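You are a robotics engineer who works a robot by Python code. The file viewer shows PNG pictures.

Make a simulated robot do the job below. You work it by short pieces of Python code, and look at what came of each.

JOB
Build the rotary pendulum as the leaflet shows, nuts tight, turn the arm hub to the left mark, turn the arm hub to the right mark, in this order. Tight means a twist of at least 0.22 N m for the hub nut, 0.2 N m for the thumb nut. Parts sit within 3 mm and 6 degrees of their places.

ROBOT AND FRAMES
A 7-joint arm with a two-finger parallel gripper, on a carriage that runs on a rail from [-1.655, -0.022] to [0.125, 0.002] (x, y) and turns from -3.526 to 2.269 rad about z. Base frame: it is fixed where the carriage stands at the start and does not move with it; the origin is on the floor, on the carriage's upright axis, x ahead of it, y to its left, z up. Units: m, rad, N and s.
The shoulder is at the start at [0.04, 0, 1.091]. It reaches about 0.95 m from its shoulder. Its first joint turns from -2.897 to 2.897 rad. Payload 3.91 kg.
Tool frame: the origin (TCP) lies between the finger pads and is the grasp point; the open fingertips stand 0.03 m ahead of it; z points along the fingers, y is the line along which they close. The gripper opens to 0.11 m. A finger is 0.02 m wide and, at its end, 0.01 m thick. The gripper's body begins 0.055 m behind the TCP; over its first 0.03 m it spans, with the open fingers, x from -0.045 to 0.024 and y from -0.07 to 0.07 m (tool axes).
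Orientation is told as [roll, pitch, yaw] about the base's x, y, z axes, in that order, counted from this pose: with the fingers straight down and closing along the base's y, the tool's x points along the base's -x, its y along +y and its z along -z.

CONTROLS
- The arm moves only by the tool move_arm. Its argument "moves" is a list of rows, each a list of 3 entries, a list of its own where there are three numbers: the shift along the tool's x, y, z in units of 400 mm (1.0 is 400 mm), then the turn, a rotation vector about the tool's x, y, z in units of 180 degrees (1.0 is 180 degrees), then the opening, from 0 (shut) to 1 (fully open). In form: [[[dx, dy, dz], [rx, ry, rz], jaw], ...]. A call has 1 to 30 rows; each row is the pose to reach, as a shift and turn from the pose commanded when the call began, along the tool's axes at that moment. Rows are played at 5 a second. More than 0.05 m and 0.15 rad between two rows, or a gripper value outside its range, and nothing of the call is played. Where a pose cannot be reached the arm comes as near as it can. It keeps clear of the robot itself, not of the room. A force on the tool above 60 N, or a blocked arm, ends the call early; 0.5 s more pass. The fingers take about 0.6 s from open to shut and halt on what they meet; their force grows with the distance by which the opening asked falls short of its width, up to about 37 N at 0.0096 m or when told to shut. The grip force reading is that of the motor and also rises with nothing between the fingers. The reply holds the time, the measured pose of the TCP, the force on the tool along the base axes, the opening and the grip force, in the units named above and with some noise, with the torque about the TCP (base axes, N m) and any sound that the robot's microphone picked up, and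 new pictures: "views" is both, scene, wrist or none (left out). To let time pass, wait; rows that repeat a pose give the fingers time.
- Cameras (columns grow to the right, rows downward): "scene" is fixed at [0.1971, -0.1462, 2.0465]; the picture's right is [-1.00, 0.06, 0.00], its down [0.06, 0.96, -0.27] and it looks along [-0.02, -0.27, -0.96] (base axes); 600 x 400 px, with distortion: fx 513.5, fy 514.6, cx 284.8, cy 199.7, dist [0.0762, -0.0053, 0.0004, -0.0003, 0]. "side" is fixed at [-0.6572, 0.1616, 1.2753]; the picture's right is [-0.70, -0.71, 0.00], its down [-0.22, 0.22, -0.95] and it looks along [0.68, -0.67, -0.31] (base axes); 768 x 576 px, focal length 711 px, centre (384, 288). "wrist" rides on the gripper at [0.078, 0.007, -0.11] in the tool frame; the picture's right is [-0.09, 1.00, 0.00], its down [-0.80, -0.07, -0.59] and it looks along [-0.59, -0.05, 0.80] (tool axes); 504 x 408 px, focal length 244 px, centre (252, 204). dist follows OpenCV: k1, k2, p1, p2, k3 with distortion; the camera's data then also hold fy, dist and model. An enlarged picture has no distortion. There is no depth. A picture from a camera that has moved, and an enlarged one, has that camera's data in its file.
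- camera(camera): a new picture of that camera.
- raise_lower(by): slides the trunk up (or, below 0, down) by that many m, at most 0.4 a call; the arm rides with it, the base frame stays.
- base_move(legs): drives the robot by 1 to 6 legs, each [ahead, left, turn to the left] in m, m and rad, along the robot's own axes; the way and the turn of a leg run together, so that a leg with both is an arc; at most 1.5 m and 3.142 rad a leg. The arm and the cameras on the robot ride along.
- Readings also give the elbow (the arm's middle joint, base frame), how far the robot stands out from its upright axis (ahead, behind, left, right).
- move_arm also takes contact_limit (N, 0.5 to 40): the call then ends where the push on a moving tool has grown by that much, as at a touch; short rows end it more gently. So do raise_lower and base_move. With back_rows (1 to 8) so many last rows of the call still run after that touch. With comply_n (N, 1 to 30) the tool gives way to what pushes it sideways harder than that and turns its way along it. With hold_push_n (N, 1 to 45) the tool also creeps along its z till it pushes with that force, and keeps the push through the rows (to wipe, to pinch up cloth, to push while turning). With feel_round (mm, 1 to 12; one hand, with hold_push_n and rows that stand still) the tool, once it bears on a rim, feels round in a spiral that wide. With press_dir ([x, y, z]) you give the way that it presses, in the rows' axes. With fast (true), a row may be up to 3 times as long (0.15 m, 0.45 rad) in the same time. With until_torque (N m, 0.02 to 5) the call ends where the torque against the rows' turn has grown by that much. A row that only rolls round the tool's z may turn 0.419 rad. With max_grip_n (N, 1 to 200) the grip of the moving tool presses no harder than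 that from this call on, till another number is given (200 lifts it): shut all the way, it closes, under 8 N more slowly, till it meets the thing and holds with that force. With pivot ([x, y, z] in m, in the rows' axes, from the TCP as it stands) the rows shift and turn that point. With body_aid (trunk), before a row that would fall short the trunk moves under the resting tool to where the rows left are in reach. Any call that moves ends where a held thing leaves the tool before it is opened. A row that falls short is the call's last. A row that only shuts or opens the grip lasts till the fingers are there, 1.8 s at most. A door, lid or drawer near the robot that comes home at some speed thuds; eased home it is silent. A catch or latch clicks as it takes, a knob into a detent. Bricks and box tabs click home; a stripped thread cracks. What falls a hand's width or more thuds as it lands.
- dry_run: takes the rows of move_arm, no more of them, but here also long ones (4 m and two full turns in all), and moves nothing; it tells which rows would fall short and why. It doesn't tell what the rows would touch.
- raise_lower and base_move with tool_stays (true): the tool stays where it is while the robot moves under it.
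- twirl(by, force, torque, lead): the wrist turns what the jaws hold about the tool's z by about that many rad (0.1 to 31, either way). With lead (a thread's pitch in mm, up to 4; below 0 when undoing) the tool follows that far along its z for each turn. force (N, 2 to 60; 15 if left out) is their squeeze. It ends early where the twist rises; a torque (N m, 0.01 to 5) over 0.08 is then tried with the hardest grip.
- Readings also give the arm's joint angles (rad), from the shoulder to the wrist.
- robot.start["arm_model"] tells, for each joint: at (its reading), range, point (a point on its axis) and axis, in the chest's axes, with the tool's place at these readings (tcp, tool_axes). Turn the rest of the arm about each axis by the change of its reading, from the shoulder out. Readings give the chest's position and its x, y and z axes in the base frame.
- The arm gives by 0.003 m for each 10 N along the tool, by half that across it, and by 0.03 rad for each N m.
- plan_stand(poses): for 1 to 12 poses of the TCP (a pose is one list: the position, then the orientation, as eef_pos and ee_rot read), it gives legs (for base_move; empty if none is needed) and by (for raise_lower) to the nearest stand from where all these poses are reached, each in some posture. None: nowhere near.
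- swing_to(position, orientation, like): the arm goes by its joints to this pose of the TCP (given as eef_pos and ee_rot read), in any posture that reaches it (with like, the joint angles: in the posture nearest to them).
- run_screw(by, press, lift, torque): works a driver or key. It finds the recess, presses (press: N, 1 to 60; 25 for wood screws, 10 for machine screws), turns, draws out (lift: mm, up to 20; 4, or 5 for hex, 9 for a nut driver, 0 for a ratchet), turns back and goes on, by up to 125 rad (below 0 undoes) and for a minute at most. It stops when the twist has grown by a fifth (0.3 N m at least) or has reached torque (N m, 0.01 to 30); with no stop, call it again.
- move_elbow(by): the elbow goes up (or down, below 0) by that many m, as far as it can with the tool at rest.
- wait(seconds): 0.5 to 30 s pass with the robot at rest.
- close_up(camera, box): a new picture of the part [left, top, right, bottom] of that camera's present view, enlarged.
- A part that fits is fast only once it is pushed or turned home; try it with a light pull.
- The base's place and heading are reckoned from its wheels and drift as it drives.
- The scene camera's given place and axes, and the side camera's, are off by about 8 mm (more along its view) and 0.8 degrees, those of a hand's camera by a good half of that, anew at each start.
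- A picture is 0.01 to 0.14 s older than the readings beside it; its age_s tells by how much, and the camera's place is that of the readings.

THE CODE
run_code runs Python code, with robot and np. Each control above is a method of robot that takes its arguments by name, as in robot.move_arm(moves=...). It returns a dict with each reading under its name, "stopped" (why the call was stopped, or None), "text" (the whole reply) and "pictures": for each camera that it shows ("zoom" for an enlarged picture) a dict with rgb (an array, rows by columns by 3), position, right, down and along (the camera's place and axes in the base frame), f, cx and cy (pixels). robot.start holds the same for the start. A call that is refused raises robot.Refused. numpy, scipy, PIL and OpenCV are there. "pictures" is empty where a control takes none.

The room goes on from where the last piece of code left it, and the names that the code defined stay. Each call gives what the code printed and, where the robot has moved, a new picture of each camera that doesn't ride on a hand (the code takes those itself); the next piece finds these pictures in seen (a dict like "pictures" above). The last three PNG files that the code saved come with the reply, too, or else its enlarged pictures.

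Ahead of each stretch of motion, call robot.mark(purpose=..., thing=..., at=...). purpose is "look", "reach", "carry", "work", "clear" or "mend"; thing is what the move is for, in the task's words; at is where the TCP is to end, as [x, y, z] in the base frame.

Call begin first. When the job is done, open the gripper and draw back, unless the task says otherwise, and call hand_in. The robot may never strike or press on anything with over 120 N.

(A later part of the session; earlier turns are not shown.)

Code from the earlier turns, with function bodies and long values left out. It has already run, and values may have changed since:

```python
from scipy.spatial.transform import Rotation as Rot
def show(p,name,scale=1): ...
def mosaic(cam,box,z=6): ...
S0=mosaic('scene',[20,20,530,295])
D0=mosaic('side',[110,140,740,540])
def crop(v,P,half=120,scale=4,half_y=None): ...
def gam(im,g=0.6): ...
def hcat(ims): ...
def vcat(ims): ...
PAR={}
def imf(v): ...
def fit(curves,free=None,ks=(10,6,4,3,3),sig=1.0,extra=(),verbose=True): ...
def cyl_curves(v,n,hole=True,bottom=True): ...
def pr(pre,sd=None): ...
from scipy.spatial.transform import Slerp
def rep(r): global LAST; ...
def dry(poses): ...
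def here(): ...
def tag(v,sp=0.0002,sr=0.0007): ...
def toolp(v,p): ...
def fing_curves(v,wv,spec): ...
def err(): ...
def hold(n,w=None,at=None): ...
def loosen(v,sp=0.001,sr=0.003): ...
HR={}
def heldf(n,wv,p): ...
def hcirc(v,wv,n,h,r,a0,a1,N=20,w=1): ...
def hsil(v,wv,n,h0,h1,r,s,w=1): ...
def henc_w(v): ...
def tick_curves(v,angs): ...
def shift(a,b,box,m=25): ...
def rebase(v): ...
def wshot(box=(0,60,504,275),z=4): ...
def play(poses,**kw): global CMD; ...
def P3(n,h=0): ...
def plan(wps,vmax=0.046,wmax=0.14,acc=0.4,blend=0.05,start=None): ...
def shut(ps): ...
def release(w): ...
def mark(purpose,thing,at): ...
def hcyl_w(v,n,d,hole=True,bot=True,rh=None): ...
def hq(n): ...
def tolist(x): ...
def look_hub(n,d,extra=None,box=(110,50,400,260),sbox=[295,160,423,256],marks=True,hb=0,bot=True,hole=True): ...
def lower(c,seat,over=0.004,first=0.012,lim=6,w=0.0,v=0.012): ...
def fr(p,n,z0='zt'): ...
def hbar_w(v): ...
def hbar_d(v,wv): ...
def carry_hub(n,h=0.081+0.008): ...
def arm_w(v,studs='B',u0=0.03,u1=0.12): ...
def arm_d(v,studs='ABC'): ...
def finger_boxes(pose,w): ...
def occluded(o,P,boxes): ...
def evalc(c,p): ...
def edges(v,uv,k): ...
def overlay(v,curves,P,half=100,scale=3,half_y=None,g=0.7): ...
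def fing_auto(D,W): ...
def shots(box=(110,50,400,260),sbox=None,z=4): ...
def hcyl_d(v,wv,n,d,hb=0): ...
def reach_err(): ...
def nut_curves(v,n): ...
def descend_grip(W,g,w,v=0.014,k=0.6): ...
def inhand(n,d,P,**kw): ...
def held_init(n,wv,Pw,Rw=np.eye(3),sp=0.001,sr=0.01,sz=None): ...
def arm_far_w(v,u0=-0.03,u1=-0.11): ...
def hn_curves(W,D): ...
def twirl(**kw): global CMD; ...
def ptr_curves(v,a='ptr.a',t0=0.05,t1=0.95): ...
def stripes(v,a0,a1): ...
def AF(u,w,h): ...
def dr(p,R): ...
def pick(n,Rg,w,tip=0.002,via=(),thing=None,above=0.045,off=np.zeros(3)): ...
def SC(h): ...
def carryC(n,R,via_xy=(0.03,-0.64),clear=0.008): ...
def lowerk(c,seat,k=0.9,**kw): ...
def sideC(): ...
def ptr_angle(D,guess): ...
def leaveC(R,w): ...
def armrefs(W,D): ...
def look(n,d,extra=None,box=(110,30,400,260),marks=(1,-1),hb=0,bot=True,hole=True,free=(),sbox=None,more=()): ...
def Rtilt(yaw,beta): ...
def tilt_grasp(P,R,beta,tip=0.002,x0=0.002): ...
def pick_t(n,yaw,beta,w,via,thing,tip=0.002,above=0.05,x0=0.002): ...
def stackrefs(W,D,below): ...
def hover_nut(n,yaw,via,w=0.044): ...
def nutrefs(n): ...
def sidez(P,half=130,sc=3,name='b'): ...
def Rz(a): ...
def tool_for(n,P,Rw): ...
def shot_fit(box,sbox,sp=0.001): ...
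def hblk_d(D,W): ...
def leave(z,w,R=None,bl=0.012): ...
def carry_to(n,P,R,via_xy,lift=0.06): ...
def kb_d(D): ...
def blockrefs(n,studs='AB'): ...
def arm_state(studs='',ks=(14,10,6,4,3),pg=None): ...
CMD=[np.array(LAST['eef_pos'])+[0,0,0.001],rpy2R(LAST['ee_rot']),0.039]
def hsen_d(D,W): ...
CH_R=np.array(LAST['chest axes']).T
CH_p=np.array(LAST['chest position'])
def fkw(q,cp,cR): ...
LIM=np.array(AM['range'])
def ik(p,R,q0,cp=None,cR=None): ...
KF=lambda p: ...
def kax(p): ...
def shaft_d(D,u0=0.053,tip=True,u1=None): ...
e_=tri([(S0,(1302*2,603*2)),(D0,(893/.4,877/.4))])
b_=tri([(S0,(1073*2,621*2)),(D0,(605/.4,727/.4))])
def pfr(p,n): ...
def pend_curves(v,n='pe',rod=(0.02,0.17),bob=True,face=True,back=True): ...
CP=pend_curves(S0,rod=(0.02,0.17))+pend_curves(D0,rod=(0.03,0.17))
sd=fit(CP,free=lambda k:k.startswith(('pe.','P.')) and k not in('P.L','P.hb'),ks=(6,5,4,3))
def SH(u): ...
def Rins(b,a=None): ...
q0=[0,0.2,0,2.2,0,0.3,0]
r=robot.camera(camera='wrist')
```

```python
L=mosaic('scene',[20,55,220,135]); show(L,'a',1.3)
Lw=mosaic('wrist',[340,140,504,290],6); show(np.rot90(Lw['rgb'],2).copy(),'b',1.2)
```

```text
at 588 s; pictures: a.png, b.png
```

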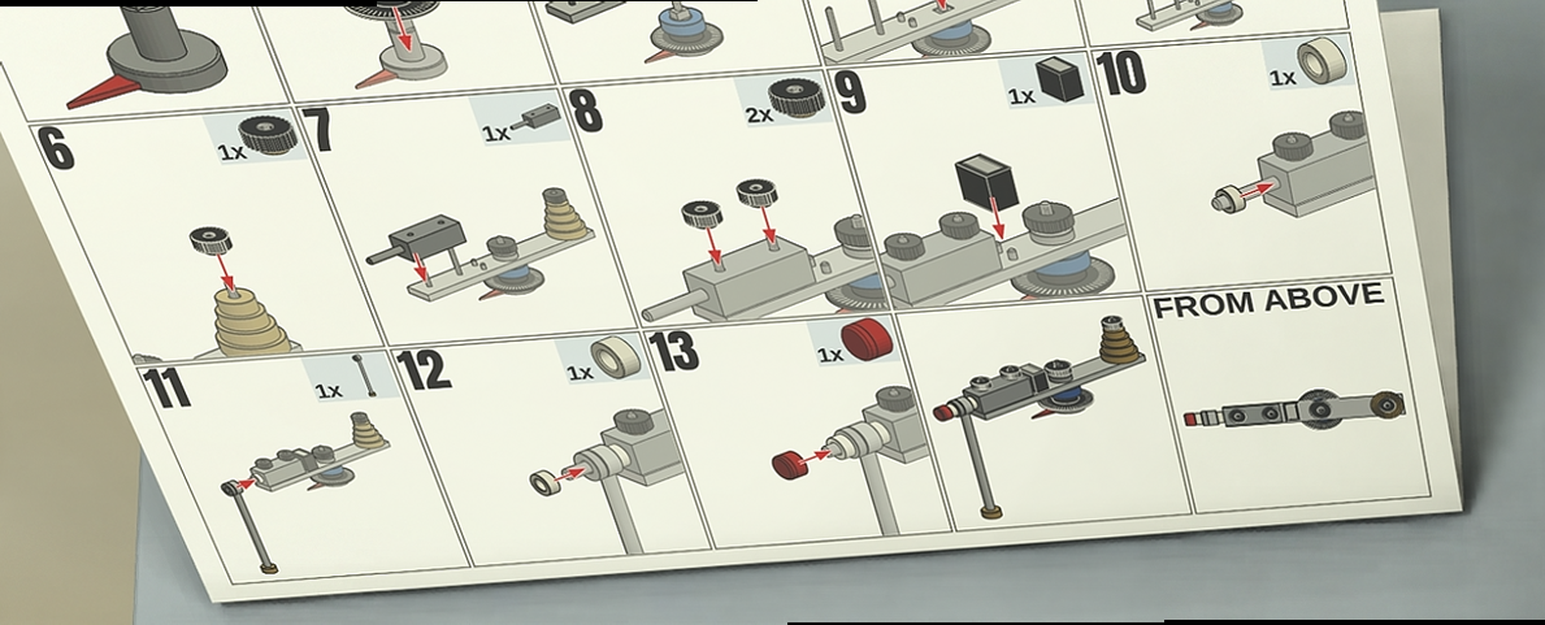

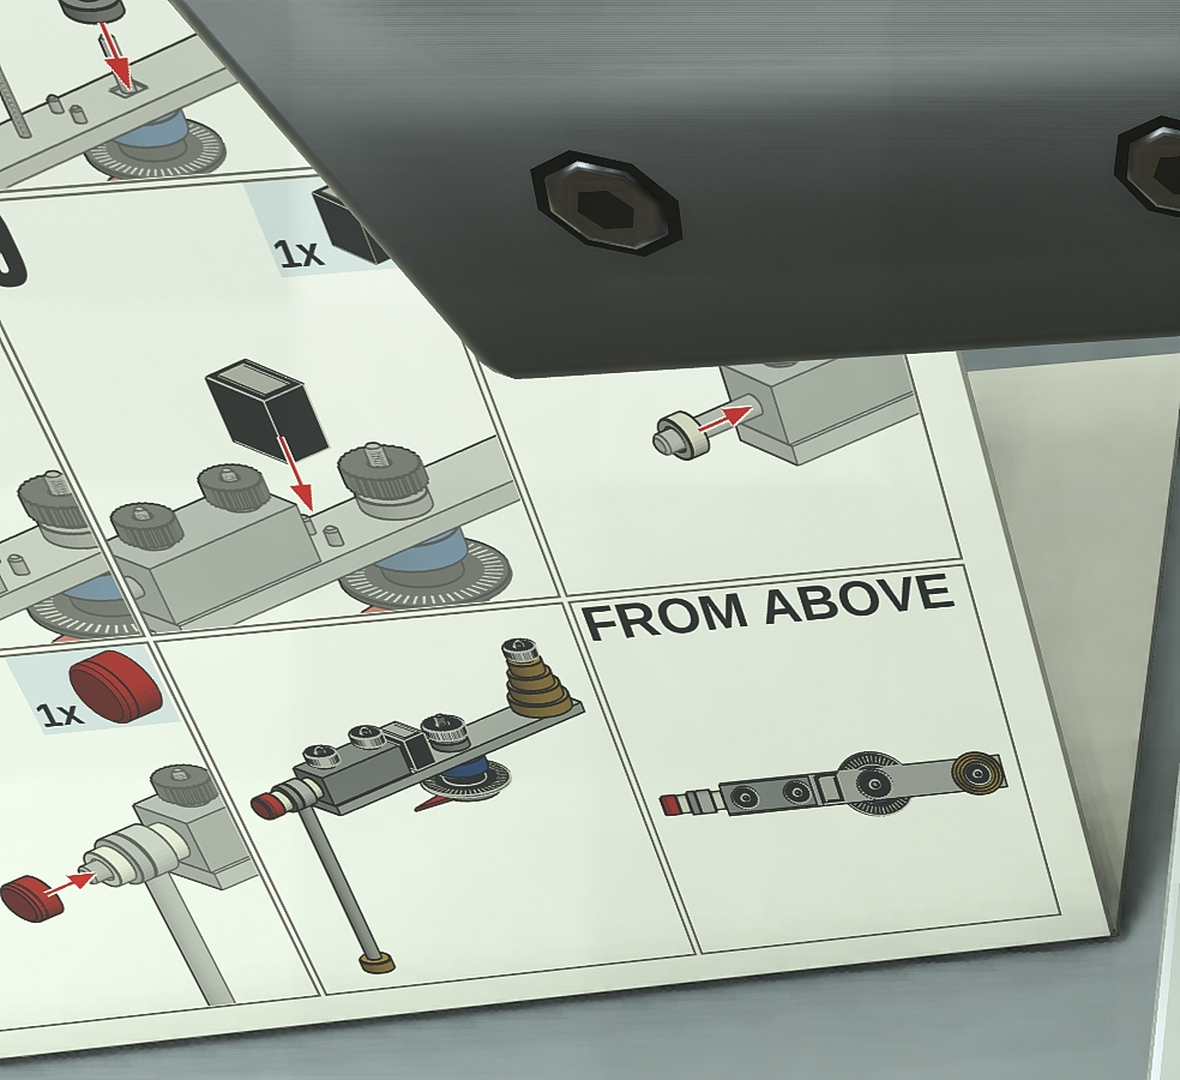

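```python
print(LIM); print(CH_p,CH_R)
q_now=np.array(LAST['joint angles'])
CH_p=np.array(LAST['chest position']); 
print(fkw(q_now,CH_p,CH_R)[0])
def follow(ps,q,cp):
    out=[]
    for p,R,w in ps:
        q,e=ik(p,R,q,cp); out.append(np.r_[q,e*1e3])
    return np.array(out)
def gpose(P,yaw,b,tip=0.0012,xc=-0.0085):
    R=Rtilt(yaw,b); h=tip+(0.0098+xc)*np.sin(b)
    return np.asarray(P)+[0,0,h]-R@np.array([xc,0,0.03]),R
b=np.radians(42)
np.set_printoptions(precision=3,suppress=True,linewidth=160)
for cz in (0.88,0.92,0.96):
    cp=np.array([CH_p[0],CH_p[1],cz]); print('chest',cz)
    q=q_now
    for name,(p,R) in [('wh2',gpose(P3('wh2'),-1.6,b)),('ins',(SH(0.105)-Rins(b)@[-0.0085,0,0.03],Rins(b))),('home',(SH(0.046)-Rins(b)@[-0.0085,0,0.03],Rins(b))),('wh1',gpose(P3('wh1'),np.pi,b)),('cap',gpose(P3('cap'),-2.0,b))]:
        q,e=ik(p,R,q,cp); print(name,q,round(e*1e3,1),fkw(q,cp,CH_R)[2][3])
```

```text
[[-2.8623  2.8623]
 [-1.4661  2.0595]
 [-2.5656  2.5656]
 [ 0.0349  2.5656]
 [-2.8623  2.8623]
 [-2.0071  2.0071]
 [-3.002   3.002 ]]
[0.0315 0.0003 1.141 ] [[ 0.306  0.952  0.   ]
 [-0.952  0.306  0.   ]
 [ 0.     0.     1.   ]]
[ 0.1941 -0.5865  1.0474]
chest 0.88
wh2 [ 0.326  0.726 -0.151  1.466  0.008  1.684 -0.139] 0.0 [ 0.034 -0.318  1.139]
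ins [ 0.283 -0.403  0.462  2.24  -0.426  0.566  0.829] 0.0 [0.057 0.081 1.243]
home [ 0.201 -0.23   0.36   2.133 -0.595  0.547  0.922] 0.0 [0.051 0.016 1.258]
wh1 [0.708 0.935 0.382 1.113 0.439 1.277 1.266] 0.0 [-0.07  -0.344  1.077]
cap [ 0.794  1.117 -0.089  0.695 -0.003  2.007 -0.123] 17.4 [-0.126 -0.353  1.013]
chest 0.92
wh2 [ 0.329  0.783 -0.146  1.485  0.015  1.608 -0.137] 0.0 [ 0.033 -0.332  1.163]
ins [ 0.411 -0.397  0.583  2.33  -0.446  0.447  0.888] 0.1 [0.076 0.077 1.283]
home [ 0.317 -0.205  0.476  2.218 -0.708  0.449  1.064] 0.0 [0.061 0.007 1.299]
wh1 [0.761 1.005 0.486 1.136 0.342 1.2   1.274] 0.0 [-0.088 -0.35   1.095]
cap [ 0.801  1.204 -0.076  0.629 -0.007  2.007 -0.116] 10.9 [-0.132 -0.361  1.021]
chest 0.96
wh2 [ 0.332  0.847 -0.141  1.492  0.021  1.537 -0.135] 0.0 [ 0.032 -0.347  1.184]
ins [ 0.752 -0.463  0.858  2.412 -0.129  0.288  0.634] 0.1 [0.133 0.084 1.311]
home [ 0.993 -0.306  1.052  2.294 -0.355  0.251  0.792] 0.1 [0.13  0.017 1.328]
wh1 [0.81  1.088 0.587 1.145 0.231 1.134 1.294] 0.1 [-0.106 -0.356  1.108]
cap [ 0.809  1.297 -0.055  0.551 -0.019  2.007 -0.106] 6.0 [-0.138 -0.367  1.026]
at 588 s; pictures: none, as the robot has not moved
```

```python
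BT=np.radians(42); XC=-0.009
g,Rg=gpose(P3('wh2'),-1.595,BT,0.0015,XC)
hov=g+[0,0,0.045]; DZ=0.25
robot.mark(purpose='clear',thing='angle sensor',at=[float(x) for x in CMD[0]+[0,0,0.05]])
release(0.046)
ps=plan(leave(1.10,0.046,bl=0.02)+[(hov+[0,0,DZ],Rg,0.040)])
dry(ps)
mark('reach','white spacer',g)
play(ps)
def trunk(by,**kw):
    z0=LAST['chest position'][2]; r=robot.raise_lower(by=by,**kw)
    if not kw.get('tool_stays'): CMD[0]=CMD[0]+[0,0,by]
    rep(r); print('chest moved',r['chest position'][2]-z0); return r
trunk(-DZ)
r=robot.camera(camera='wrist'); show(r['pictures']['wrist'],'c',1.6)
```

```text
t=588.6 stop=None pos=[ 0.195 -0.586  1.049] rpy=[-0.002, -0.002, -1.592] F=[0.6, 0.1, -0.4] T=[0.0, 0.0, -0.01] w=0.0458 g=0.1 q=[-0.072, 0.627, -0.164, 1.562, 0.115, 0.962, 0.204] chest=1.1411
   off cmd mm [ 1.6 -0.1 -0.1] mrad [-2.  -0.9  0.4]
   >> mean force: [-0.48, -0.02, 0.13]
   >> joints allow a turn about the tool's z of: [3.316, -4.014]
9 rows: every row is in reach
t=591.0 stop=None pos=[-0.021 -0.49   1.103] rpy=[0.006, 0.735, -1.591] F=[-0.6, -0.1, -0.6] T=[0.03, -0.01, -0.04] w=0.0403 g=0.0 q=[0.279, 0.695, -0.223, 1.445, 0.031, 1.744, -0.18] chest=1.1412
   off cmd mm [-0.8  0.9 -2.7] mrad [ 1.9 -4.5 -0. ]
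   >> joints allow a turn about the tool's z of: [3.84, -3.491]
t=594.7 stop=None pos=[-0.019 -0.49   0.854] rpy=[0.003, 0.734, -1.591] F=[-0.2, 0.1, 0.0] T=[0.05, -0.01, 0.01] w=0.0403 g=0.0 q=[0.272, 0.698, -0.234, 1.445, 0.035, 1.74, -0.183] chest=0.8941
   off cmd mm [ 1.1  0.8 -2.4] mrad [ 0.9 -2.2  2. ]
chest moved -0.2471
at 595 s; pictures: scene, side, c.png
```

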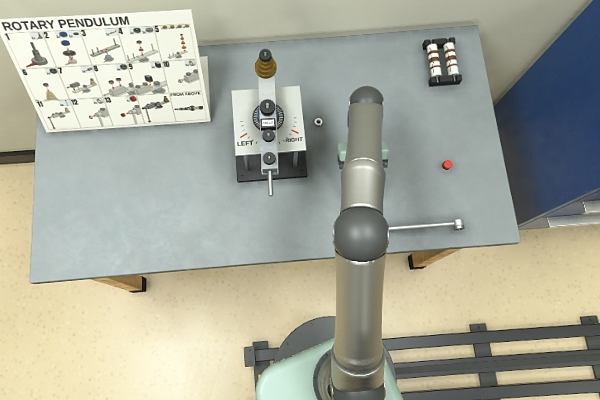

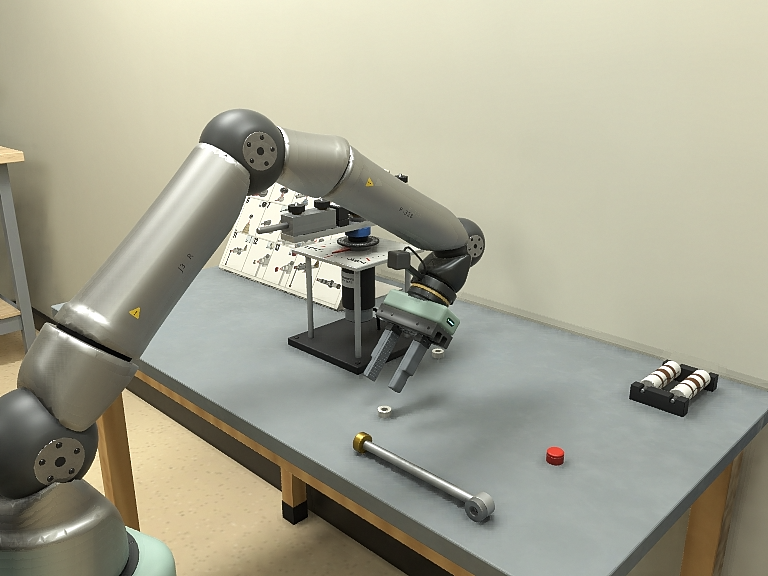

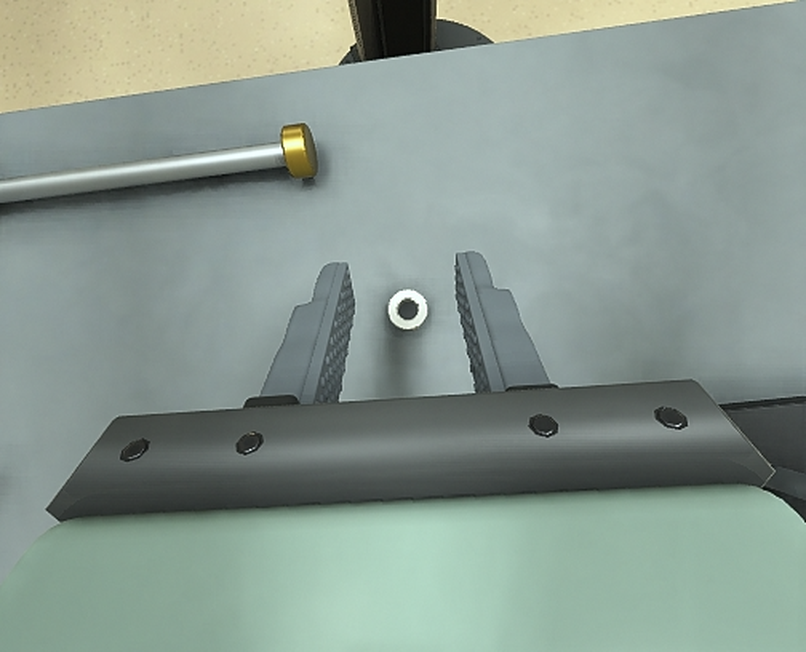

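```python
CH_p=np.array(LAST['chest position'])
W,D=shot_fit((200,140,310,240),[330,335,458,431])
C=cyl_curves(W,'wh2',bottom=False)+cyl_curves(D,'wh2')+fing_auto(D,W)
sd=fit(C,free=lambda k:k.startswith(W['id']),ks=(10,7,5,3,3)); pr(W['id'],sd)
print('tool-cmd',(toolp(W,PAR)[0]-CMD[0])*1e3)
show(hcat([overlay(W,C,P3('wh2',.01),200,2,190),overlay(D,C,P3('wh2',.03),250,1.52,250)]),'a')
St=mosaic('scene',[215,40,320,205]); show(St,'b',1)
```

```text
n 126 median |r| 0.15
V42_ {'e0': (-1.82, 2.91), 'e1': (0.09, 2.67), 'e2': (0.8, 3.36), 'e3': (0.39, 0.52), 'e4': (-0.05, 0.6), 'e5': (-2.88, 0.49)}
tool-cmd [ 0.369 -0.301 -2.907]
at 595 s; pictures: a.png, b.png
```

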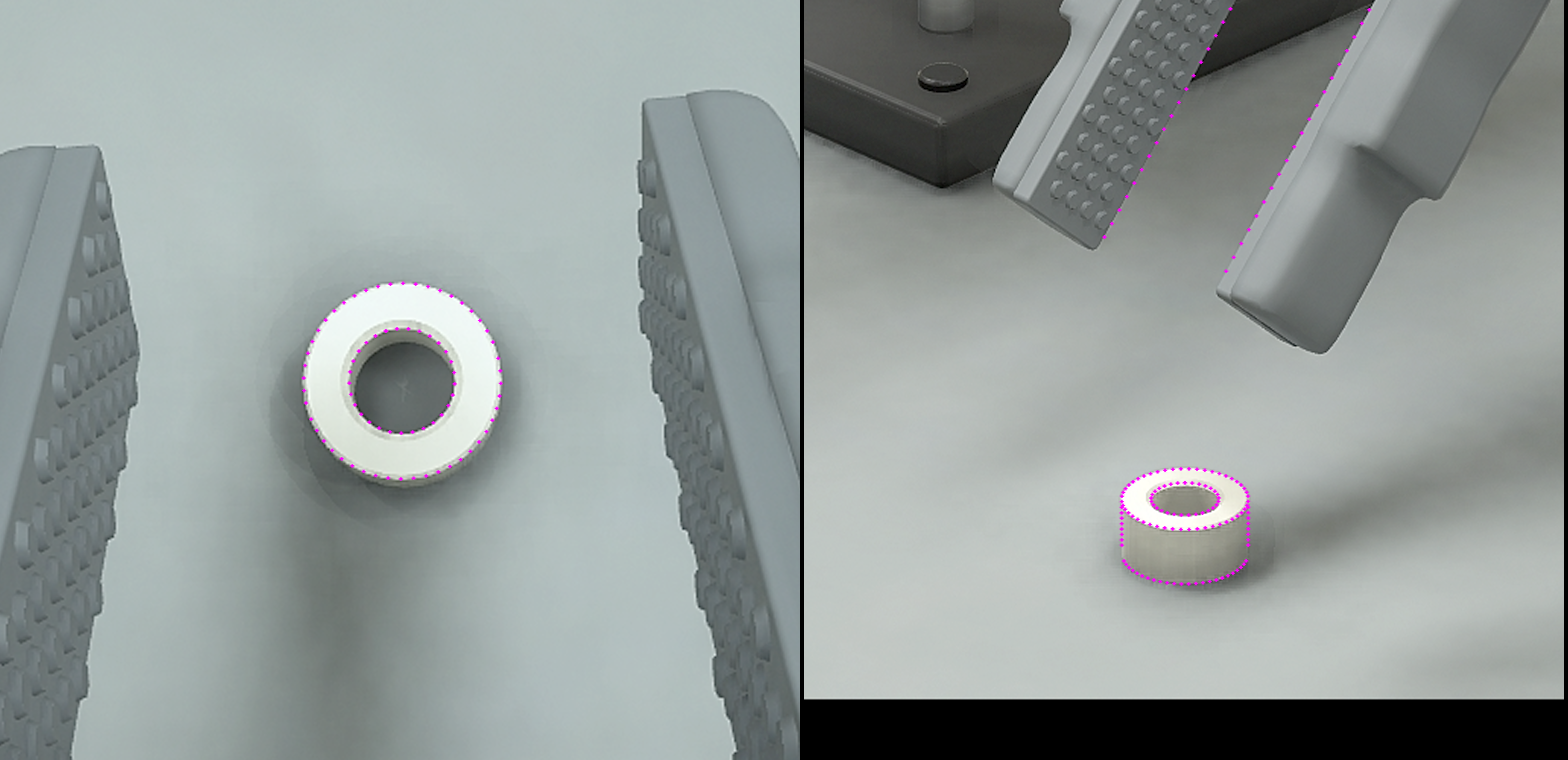

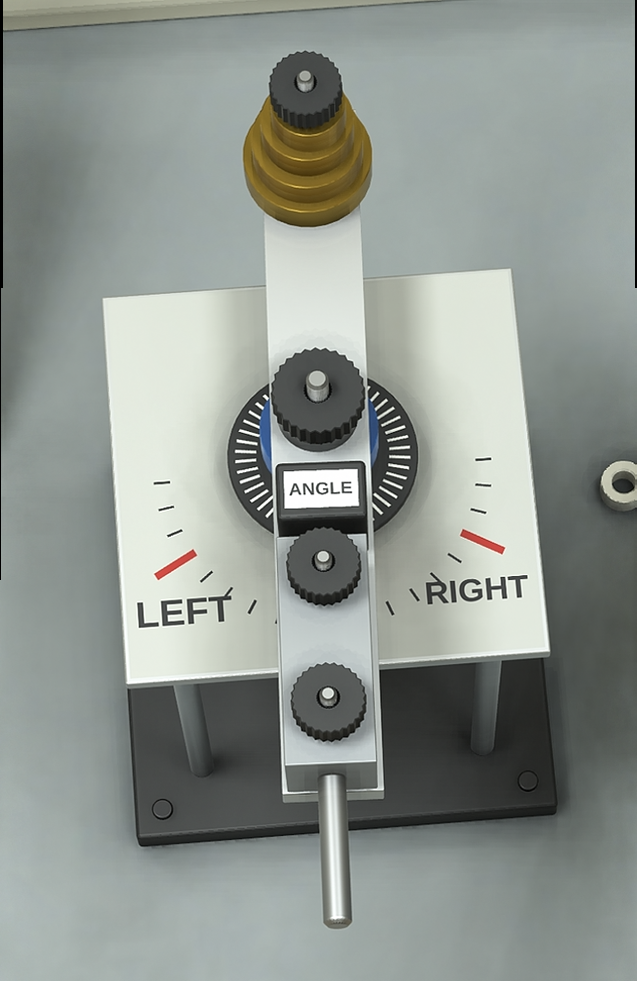

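```python
descend_grip(W,g,0.034,v=0.016,k=0.75)
W,D=shot_fit((180,130,330,260),[330,350,458,446])
held_init('s1',W,P3('wh2'),sp=0.002,sr=0.02)
C=hcyl_w(W,'s1','wh',bot=False)+hcyl_d(D,W,'s1','wh')+fing_auto(D,W)
onb=lambda p:(heldf('s1',W,p)[0][2]-p['zt'])/0.0005
sd=fit(C,free=lambda k:k.startswith(('s1',W['id'])),ks=(16,10,6,4,3),extra=[onb]); pr('s1',sd); pr(W['id'],sd)
c,R=heldf('s1',W,PAR); print(c,R[:,2])
show(hcat([overlay(W,C,c,200,2,190),overlay(D,C,c,190,2,190)]),'a')
```

```text
t=596.6 stop=None pos=[-0.021 -0.49   0.809] rpy=[0.005, 0.734, -1.591] F=[-0.1, 0.6, -0.1] T=[0.02, -0.01, 0.02] w=0.0189 g=37.3 q=[0.279, 0.756, -0.227, 1.473, 0.044, 1.655, -0.183] chest=0.8941
   off cmd mm [-1.   0.9 -4.1] mrad [ 0.9 -3.7  0.7]
   >> mean force: [-0.21, -0.31, -0.26]
   >> joints allow a turn about the tool's z of: [3.84, -3.665]
n 160 median |r| 0.28
s1 {'.t0': (-8.81, 0.25), '.r0': (-3.24, 11.86), '.t1': (0.22, 0.05), '.r1': (-3.81, 12.24), '.t2': (30.73, 0.45), '.r2': (-2.89, 12.31)}
V43_ {'e0': (-2.93, 3.33), 'e1': (0.62, 3.29), 'e2': (-0.13, 3.82), 'e3': (-0.68, 0.58), 'e4': (-0.23, 0.64), 'e5': (-3.4, 0.53)}
[-0.02  -0.478  0.781] [-0.004  0.007  1.   ]
at 597 s; pictures: scene, side, a.png
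```

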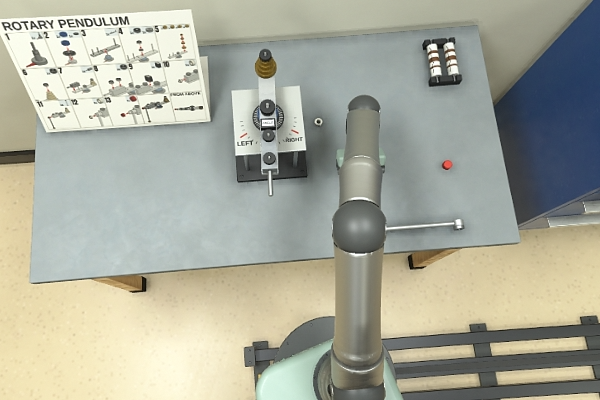

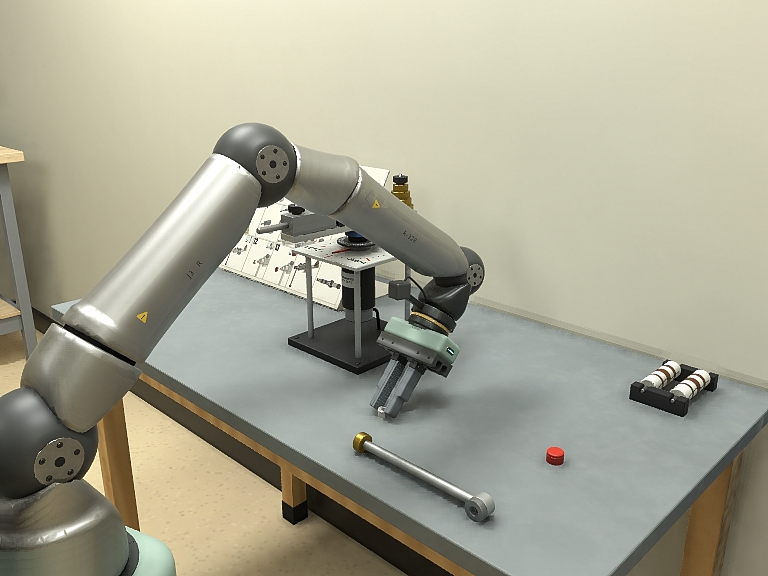

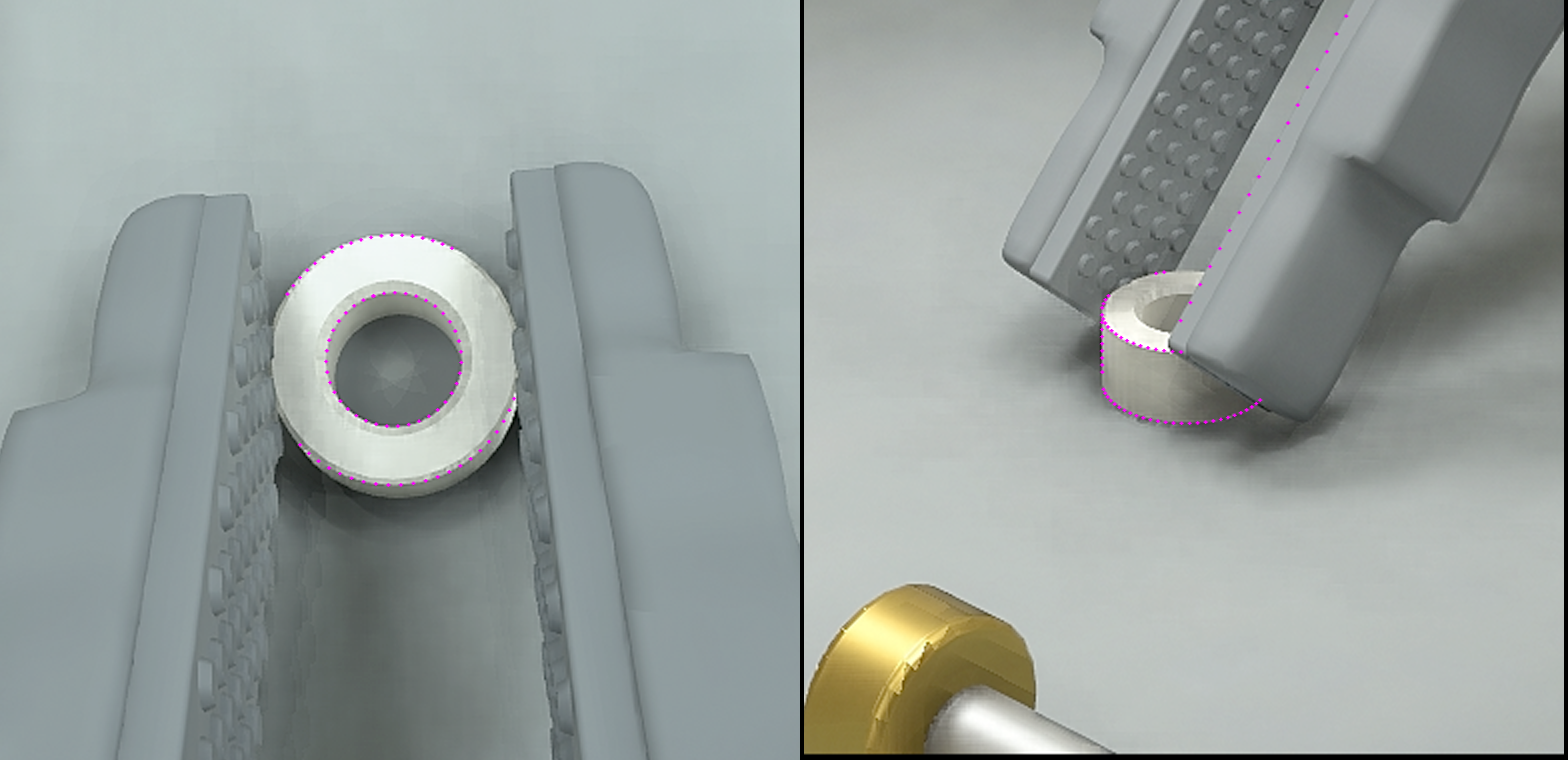

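```python
def gridbox(F,us,ws,hs,st=0.005):
    g=lambda a:np.linspace(a[0],a[1],max(2,int((a[1]-a[0])/st)+1))
    return np.array([F(u,w,h) for u in g(us) for w in g(ws) for h in g(hs)])
def obstacles(a=None,pend=False,out=0.1536,only=None):
    a=PAR['arm.a'] if a is None else a; c=np.array([PAR['st.x'],PAR['st.y'],0])
    F=lambda u,w,h,a=a:c+np.array([u*np.cos(a)-w*np.sin(a),u*np.sin(a)+w*np.cos(a),h]); S=lambda u,w,h:F(u,w,h,PAR['st.a'])
    O=dict(bar=gridbox(F,(-.125,.145),(-.018,.018),(.996,1.006),.006),blk=gridbox(F,(.033,.144),(-.016,.016),(1.006,1.036),.008),nuts=gridbox(F,(-.015,.139),(-.014,.014),(1.036,1.054),.009),
      shaft=gridbox(F,(.144,.198),(-.005,.005),(1.016,1.026)),wts=gridbox(F,(-.124,-.076),(-.024,.024),(1.006,1.08),.012),plate=gridbox(S,(-.08,.08),(-.08,.08),(.951,.957),.008),
      base=gridbox(S,(-.09,.09),(-.09,.09),(.781,.797),.01),legs=np.vstack([gridbox(S,(u-.005,u+.005),(w-.005,w+.005),(.797,.951),.01) for u in (-.068,.068) for w in (-.068,.068)]))
    if pend: O['pend']=np.vstack([gridbox(F,(.155,.167),(-.006,.006),(.83,1.01),.006),gridbox(F,(.154,.176),(-.013,.013),(1.008,1.034),.006),gridbox(F,(.148,.174),(-.013,.013),(.822,.836),.006)])
    return O
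def hand_boxes(p,R,w):
    B=finger_boxes((p,R),w); B.append((p+R@[0,0,-.12],R,np.array([.045,.07,.012]))); B.append((p+R@[0,0,-.19],R,np.array([.05,.05,.07]))); B.append((p+R@[.085,.007,-.125],R,np.array([.03,.025,.03]))); return B
def clear(ps,O,wmin=0.02,q=None,verbose=True):
    res=[]; q=np.array(LAST['joint angles']) if q is None else q; st=[CMD]+list(ps)
    for i in range(len(ps)):
        best=(9,)
        for t in (0.5,1):
            p=st[i][0]*(1-t)+st[i+1][0]*t; R=Slerp([0,1],Rot.from_matrix([st[i][1],st[i+1][1]]))([t]).as_matrix()[0]; w=max(st[i+1][2],wmin)
            for j,(c,Rb,h) in enumerate(hand_boxes(p,R,w)):
                for k,P in O.items():
                    d=np.linalg.norm(np.maximum(abs((P-c)@Rb)-h,0),axis=1).min(); best=min(best,(d,k,j))
                if j>3: best=min(best,(c[2]-abs(Rb[2])@h-PAR['zt'],'bench',j))
        q,e=ik(p,R,q,np.array(LAST['chest position'])); pts=fkw(q,np.array(LAST['chest position']),CH_R)[2]
        seg=np.vstack([np.linspace(pts[1],pts[3],12),np.linspace(pts[3],pts[5],12)]); AP=np.vstack(list(O.values()))
        da=np.linalg.norm(AP[:,None]-seg[None],axis=2).min()-0.06
        res.append(best[0])
        if verbose: print(i,p,'hand',round(best[0]*1e3),best[1:],'arm',round(da*1e3),q,round(e*1e3,1))
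    return min(res)
def on_shaft(n,u,Rref=None):
    """tool pose that puts held part n's leading face at shaft place u, closing axis level"""
    ax=(Rot.from_rotvec([PAR[f'{n}.r{i}'] for i in range(3)]).as_matrix()@HR[n])[:,2]; k=kax(PAR)
    R0=Rins(BT) if Rref is None else Rref; v=np.cross(R0@ax,k); R=Rot.from_rotvec(v/np.linalg.norm(v)*np.arcsin(np.linalg.norm(v))).as_matrix()@R0
    return SH(u)-R@hq(n),R
for i in range(3): PAR[f's1.r{i}']=0
ph,Rh=on_shaft('s1',PAR['K.ls']+0.010)
Rm=Slerp([0,1],Rot.from_matrix([CMD[1],Rh]))
ps=plan(leave(CMD[0][2]+0.06,0.0,bl=0.03)+[(np.array([0.12,-0.375,1.0]),Rm([0.8]).as_matrix()[0],0.0,0.06),(ph,Rh,0.0)])
O=obstacles(); clear(ps,O); dry(ps)
```

```text
0 [-0.02  -0.491  0.822] hand 46 ('bench', 4) arm 75 [ 0.328  0.729 -0.149  1.471  0.004  1.675 -0.143] 0.0
1 [-0.02  -0.491  0.847] hand 63 ('bench', 4) arm 83 [ 0.362  0.693 -0.097  1.454 -0.022  1.726 -0.12 ] 0.0
2 [-0.011 -0.483  0.879] hand 54 ('plate', 4) arm 89 [ 0.372  0.62  -0.06   1.475 -0.03   1.754 -0.093] 0.0
3 [-0.003 -0.476  0.889] hand 46 ('plate', 4) arm 98 [ 0.377  0.517 -0.035  1.569 -0.025  1.63  -0.071] 0.0
4 [ 0.012 -0.464  0.903] hand 31 ('plate', 4) arm 106 [ 0.366  0.399 -0.016  1.679 -0.014  1.506 -0.043] 0.0
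5 [ 0.027 -0.452  0.916] hand 30 ('plate', 4) arm 106 [ 0.349  0.282 -0.003  1.782 -0.004  1.387 -0.015] 0.0
6 [ 0.042 -0.44   0.929] hand 45 ('plate', 4) arm 101 [0.326 0.167 0.007 1.879 0.002 1.272 0.016] 0.0
7 [ 0.057 -0.427  0.943] hand 52 ('bar', 4) arm 105 [0.297 0.055 0.016 1.97  0.002 1.161 0.053] 0.0
8 [ 0.072 -0.415  0.956] hand 45 ('bar', 4) arm 118 [ 0.264 -0.055  0.027  2.054 -0.008  1.054  0.103] 0.0
9 [ 0.086 -0.403  0.969] hand 36 ('shaft', 4) arm 131 [ 0.227 -0.16   0.043  2.132 -0.032  0.95   0.167] 0.0
10 [ 0.099 -0.395  0.98 ] hand 32 ('shaft', 4) arm 142 [ 0.195 -0.25   0.065  2.202 -0.074  0.841  0.246] 0.0
11 [ 0.111 -0.389  0.989] hand 35 ('shaft', 4) arm 153 [ 0.171 -0.324  0.095  2.268 -0.138  0.727  0.343] 0.0
12 [ 0.141 -0.383  1.007] hand 43 ('shaft', 1) arm 167 [ 0.145 -0.382  0.181  2.29  -0.24   0.665  0.525] 0.0
13 [ 0.174 -0.386  1.024] hand 17 ('shaft', 0) arm 175 [ 0.13  -0.393  0.28   2.288 -0.398  0.606  0.756] 0.0
14 [ 0.193 -0.39   1.032] hand 10 ('shaft', 0) arm 179 [ 0.095 -0.381  0.317  2.284 -0.551  0.583  0.944] 0.0
15 [ 0.199 -0.391  1.035] hand 9 ('shaft', 2) arm 180 [ 0.025 -0.369  0.287  2.281 -0.646  0.593  1.044] 0.0
16 rows: every row is in reach
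at 597 s; pictures: scene, side
```

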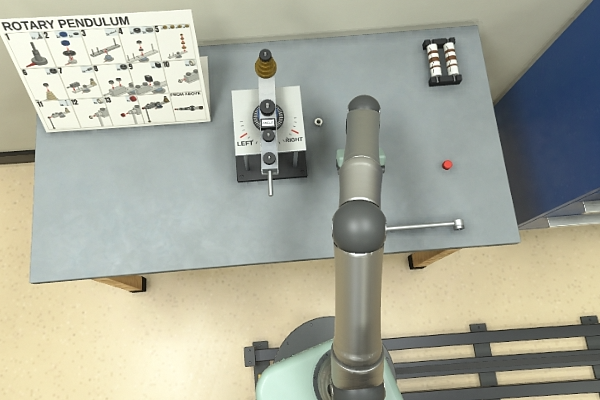

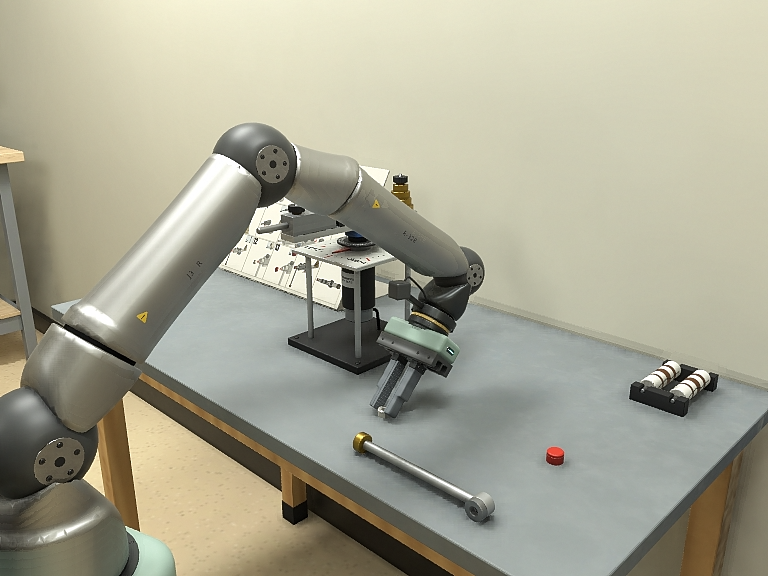

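```python
ps=plan(leave(CMD[0][2]+0.06,0.0,bl=0.03)+[(np.array([0.17,-0.36,1.025]),Rm([0.95]).as_matrix()[0],0.0,0.05),(ph,Rh,0.0,0,0.02)])
print(clear(ps,O,verbose=False)); dry(ps)
mark('carry','white spacer',on_shaft('s1',PAR['K.l1'])[0])
play(ps)
r=robot.camera(camera='wrist'); show(r['pictures']['wrist'],'c',1.6)
```

```text
0.009270312749414804
17 rows: every row is in reach
t=601.9 stop=None pos=[ 0.199 -0.392  1.031] rpy=[-0.002, -0.833, -1.594] F=[0.2, -1.3, 1.1] T=[0.07, 0.01, 0.02] w=0.0189 g=37.1 q=[-1.772, 1.04, -2.283, 2.281, 1.107, 0.918, -0.539] chest=0.8917
   off cmd mm [-0.5 -1.3 -3.9] mrad [ 4.8  1.2 -0.7]
   >> joints allow a turn about the tool's z of: [3.665, -0.175]
at 602 s; pictures: scene, side, c.png
```

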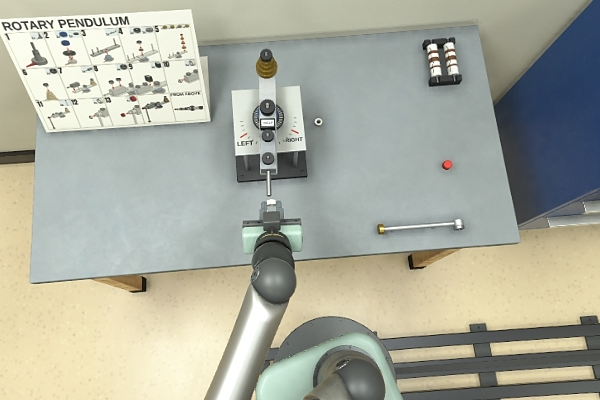

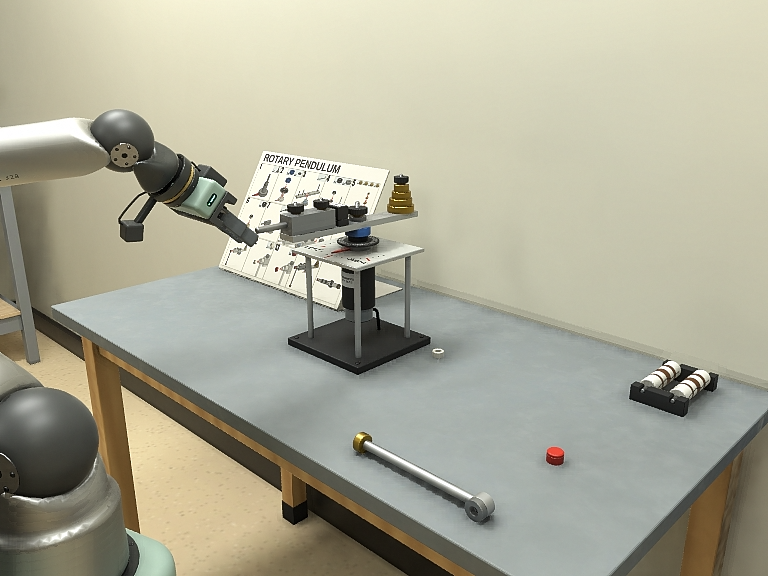

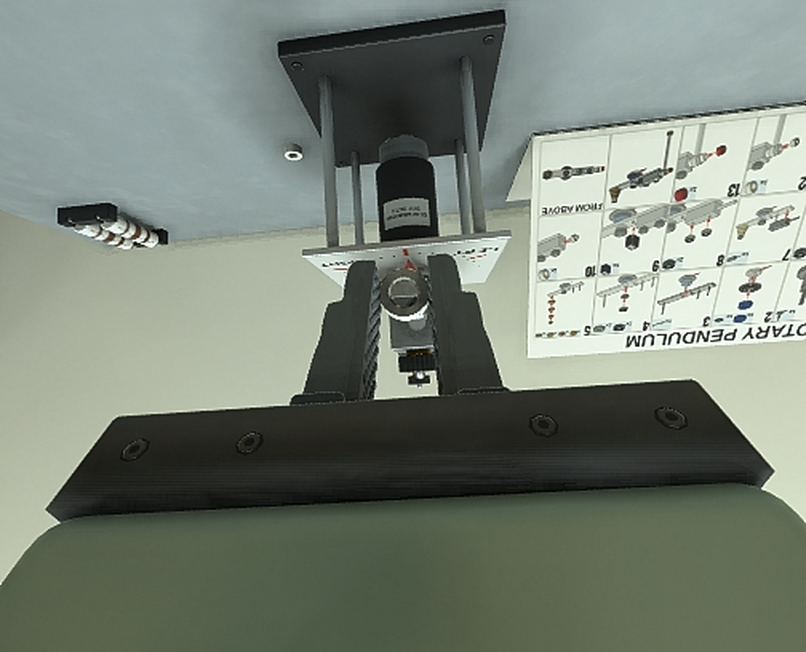

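```python
print(LAST['elbow'])
W,D=shot_fit((200,130,310,250),[205,180,333,276])
S=mosaic('scene',[220,155,320,222])
show(hcat([gam(crop(W,SH(PAR['K.ls']),150,2.5)['rgb']),gam(crop(D,SH(PAR['K.ls']),187.5,2)['rgb'])]),'a')
show(gam(crop(S,SH(PAR['K.ls']),180,2.5)['rgb']),'b')
```

```text
[0.3332, 0.0906, 1.1079]
at 602 s; pictures: a.png, b.png
```

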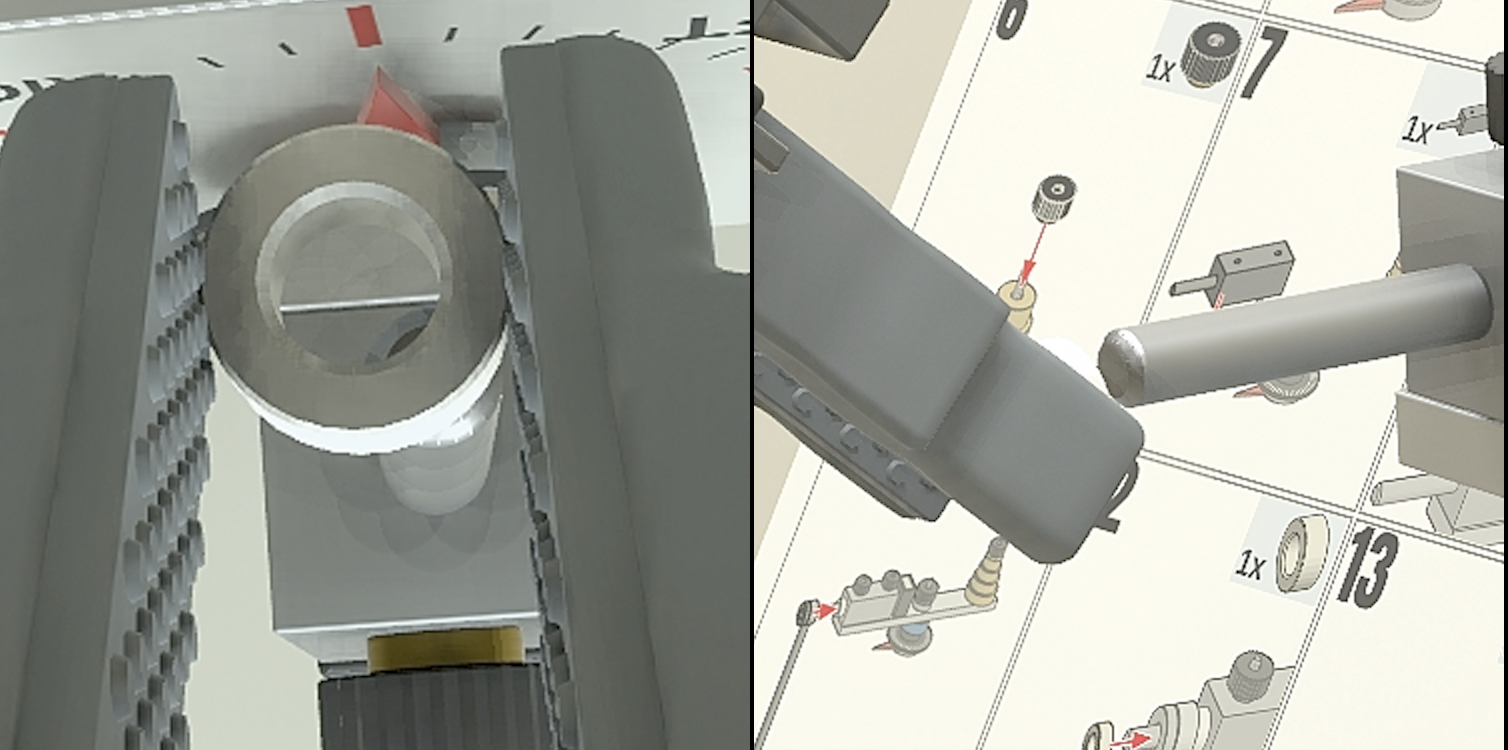

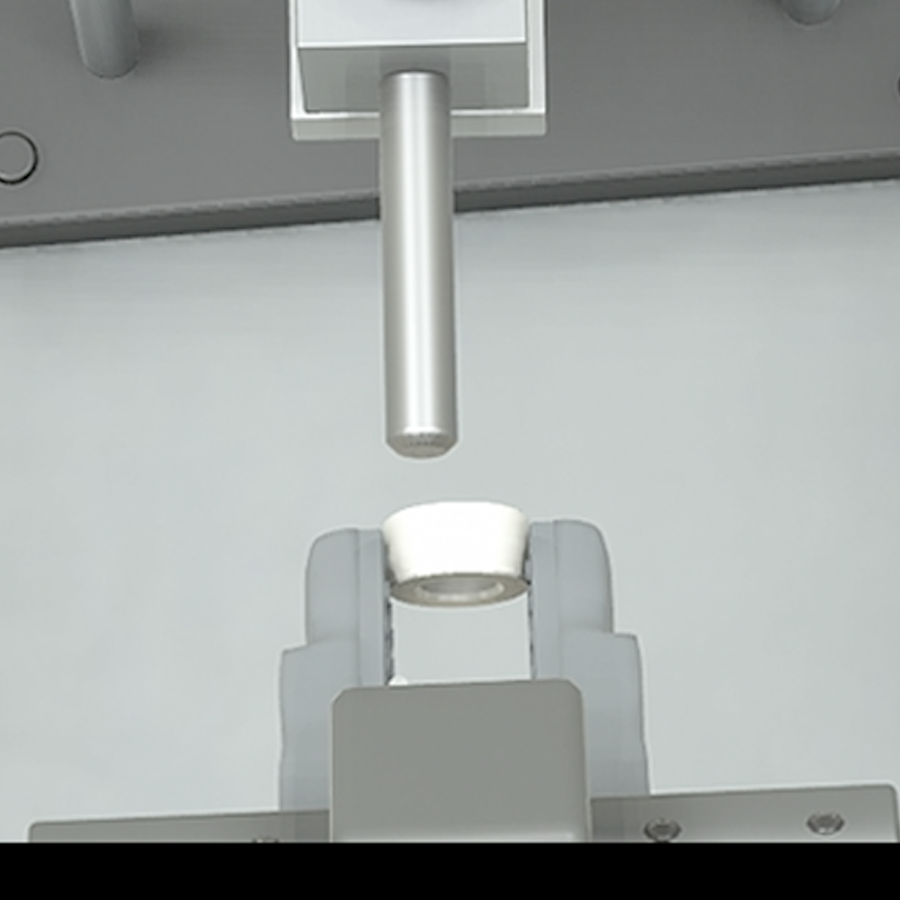

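```python
St2=mosaic('scene',[215,40,320,205])
show(hcat([crop(St,SH(0.0),200,1.5,430)['rgb'],crop(St2,SH(0.0),200,1.5,430)['rgb']]),'a')
a0=PAR['arm.a']; PAR['arm.a']=1.53; Da=arm_state()
print(a0,PAR['arm.a'])
print(LAST['text'])
```

```text
n 175 median |r| 1.01
arm-mark -0.06228341130836679 ptr-mark -0.01712200694988586 arm-ptr -0.04516140435848093
1.5524062355795376 1.5233098921475046
time: 601.9
eef_pos: [0.1986, -0.3923, 1.031]
ee_rot: [-0.002, -0.833, -1.594]
wrist_force: [0.2, -1.3, 1.1]
wrist_torque: [0.07, 0.01, 0.02]
width: 0.0189
grasp_force: 37.1
joint angles: [-1.772, 1.04, -2.283, 2.281, 1.107, 0.918, -0.539]
elbow: [0.3332, 0.0906, 1.1079]
joints allow a turn about the tool's z of: [3.665, -0.175]
trunk travel left (down, up): [-0.338, 0.252]
robot x, y, heading: [0.0295, 0.003, -1.264]
stands out: [0.457, 0.669, 0.399, 1.848]
chest position: [0.0326, 0.001, 0.8917]
chest axes: [[0.306, -0.952, 0.0001], [0.952, 0.306, 0.0], [0.0, 0.0001, 1.0]]
at 602 s; pictures: a.png, b.png
```

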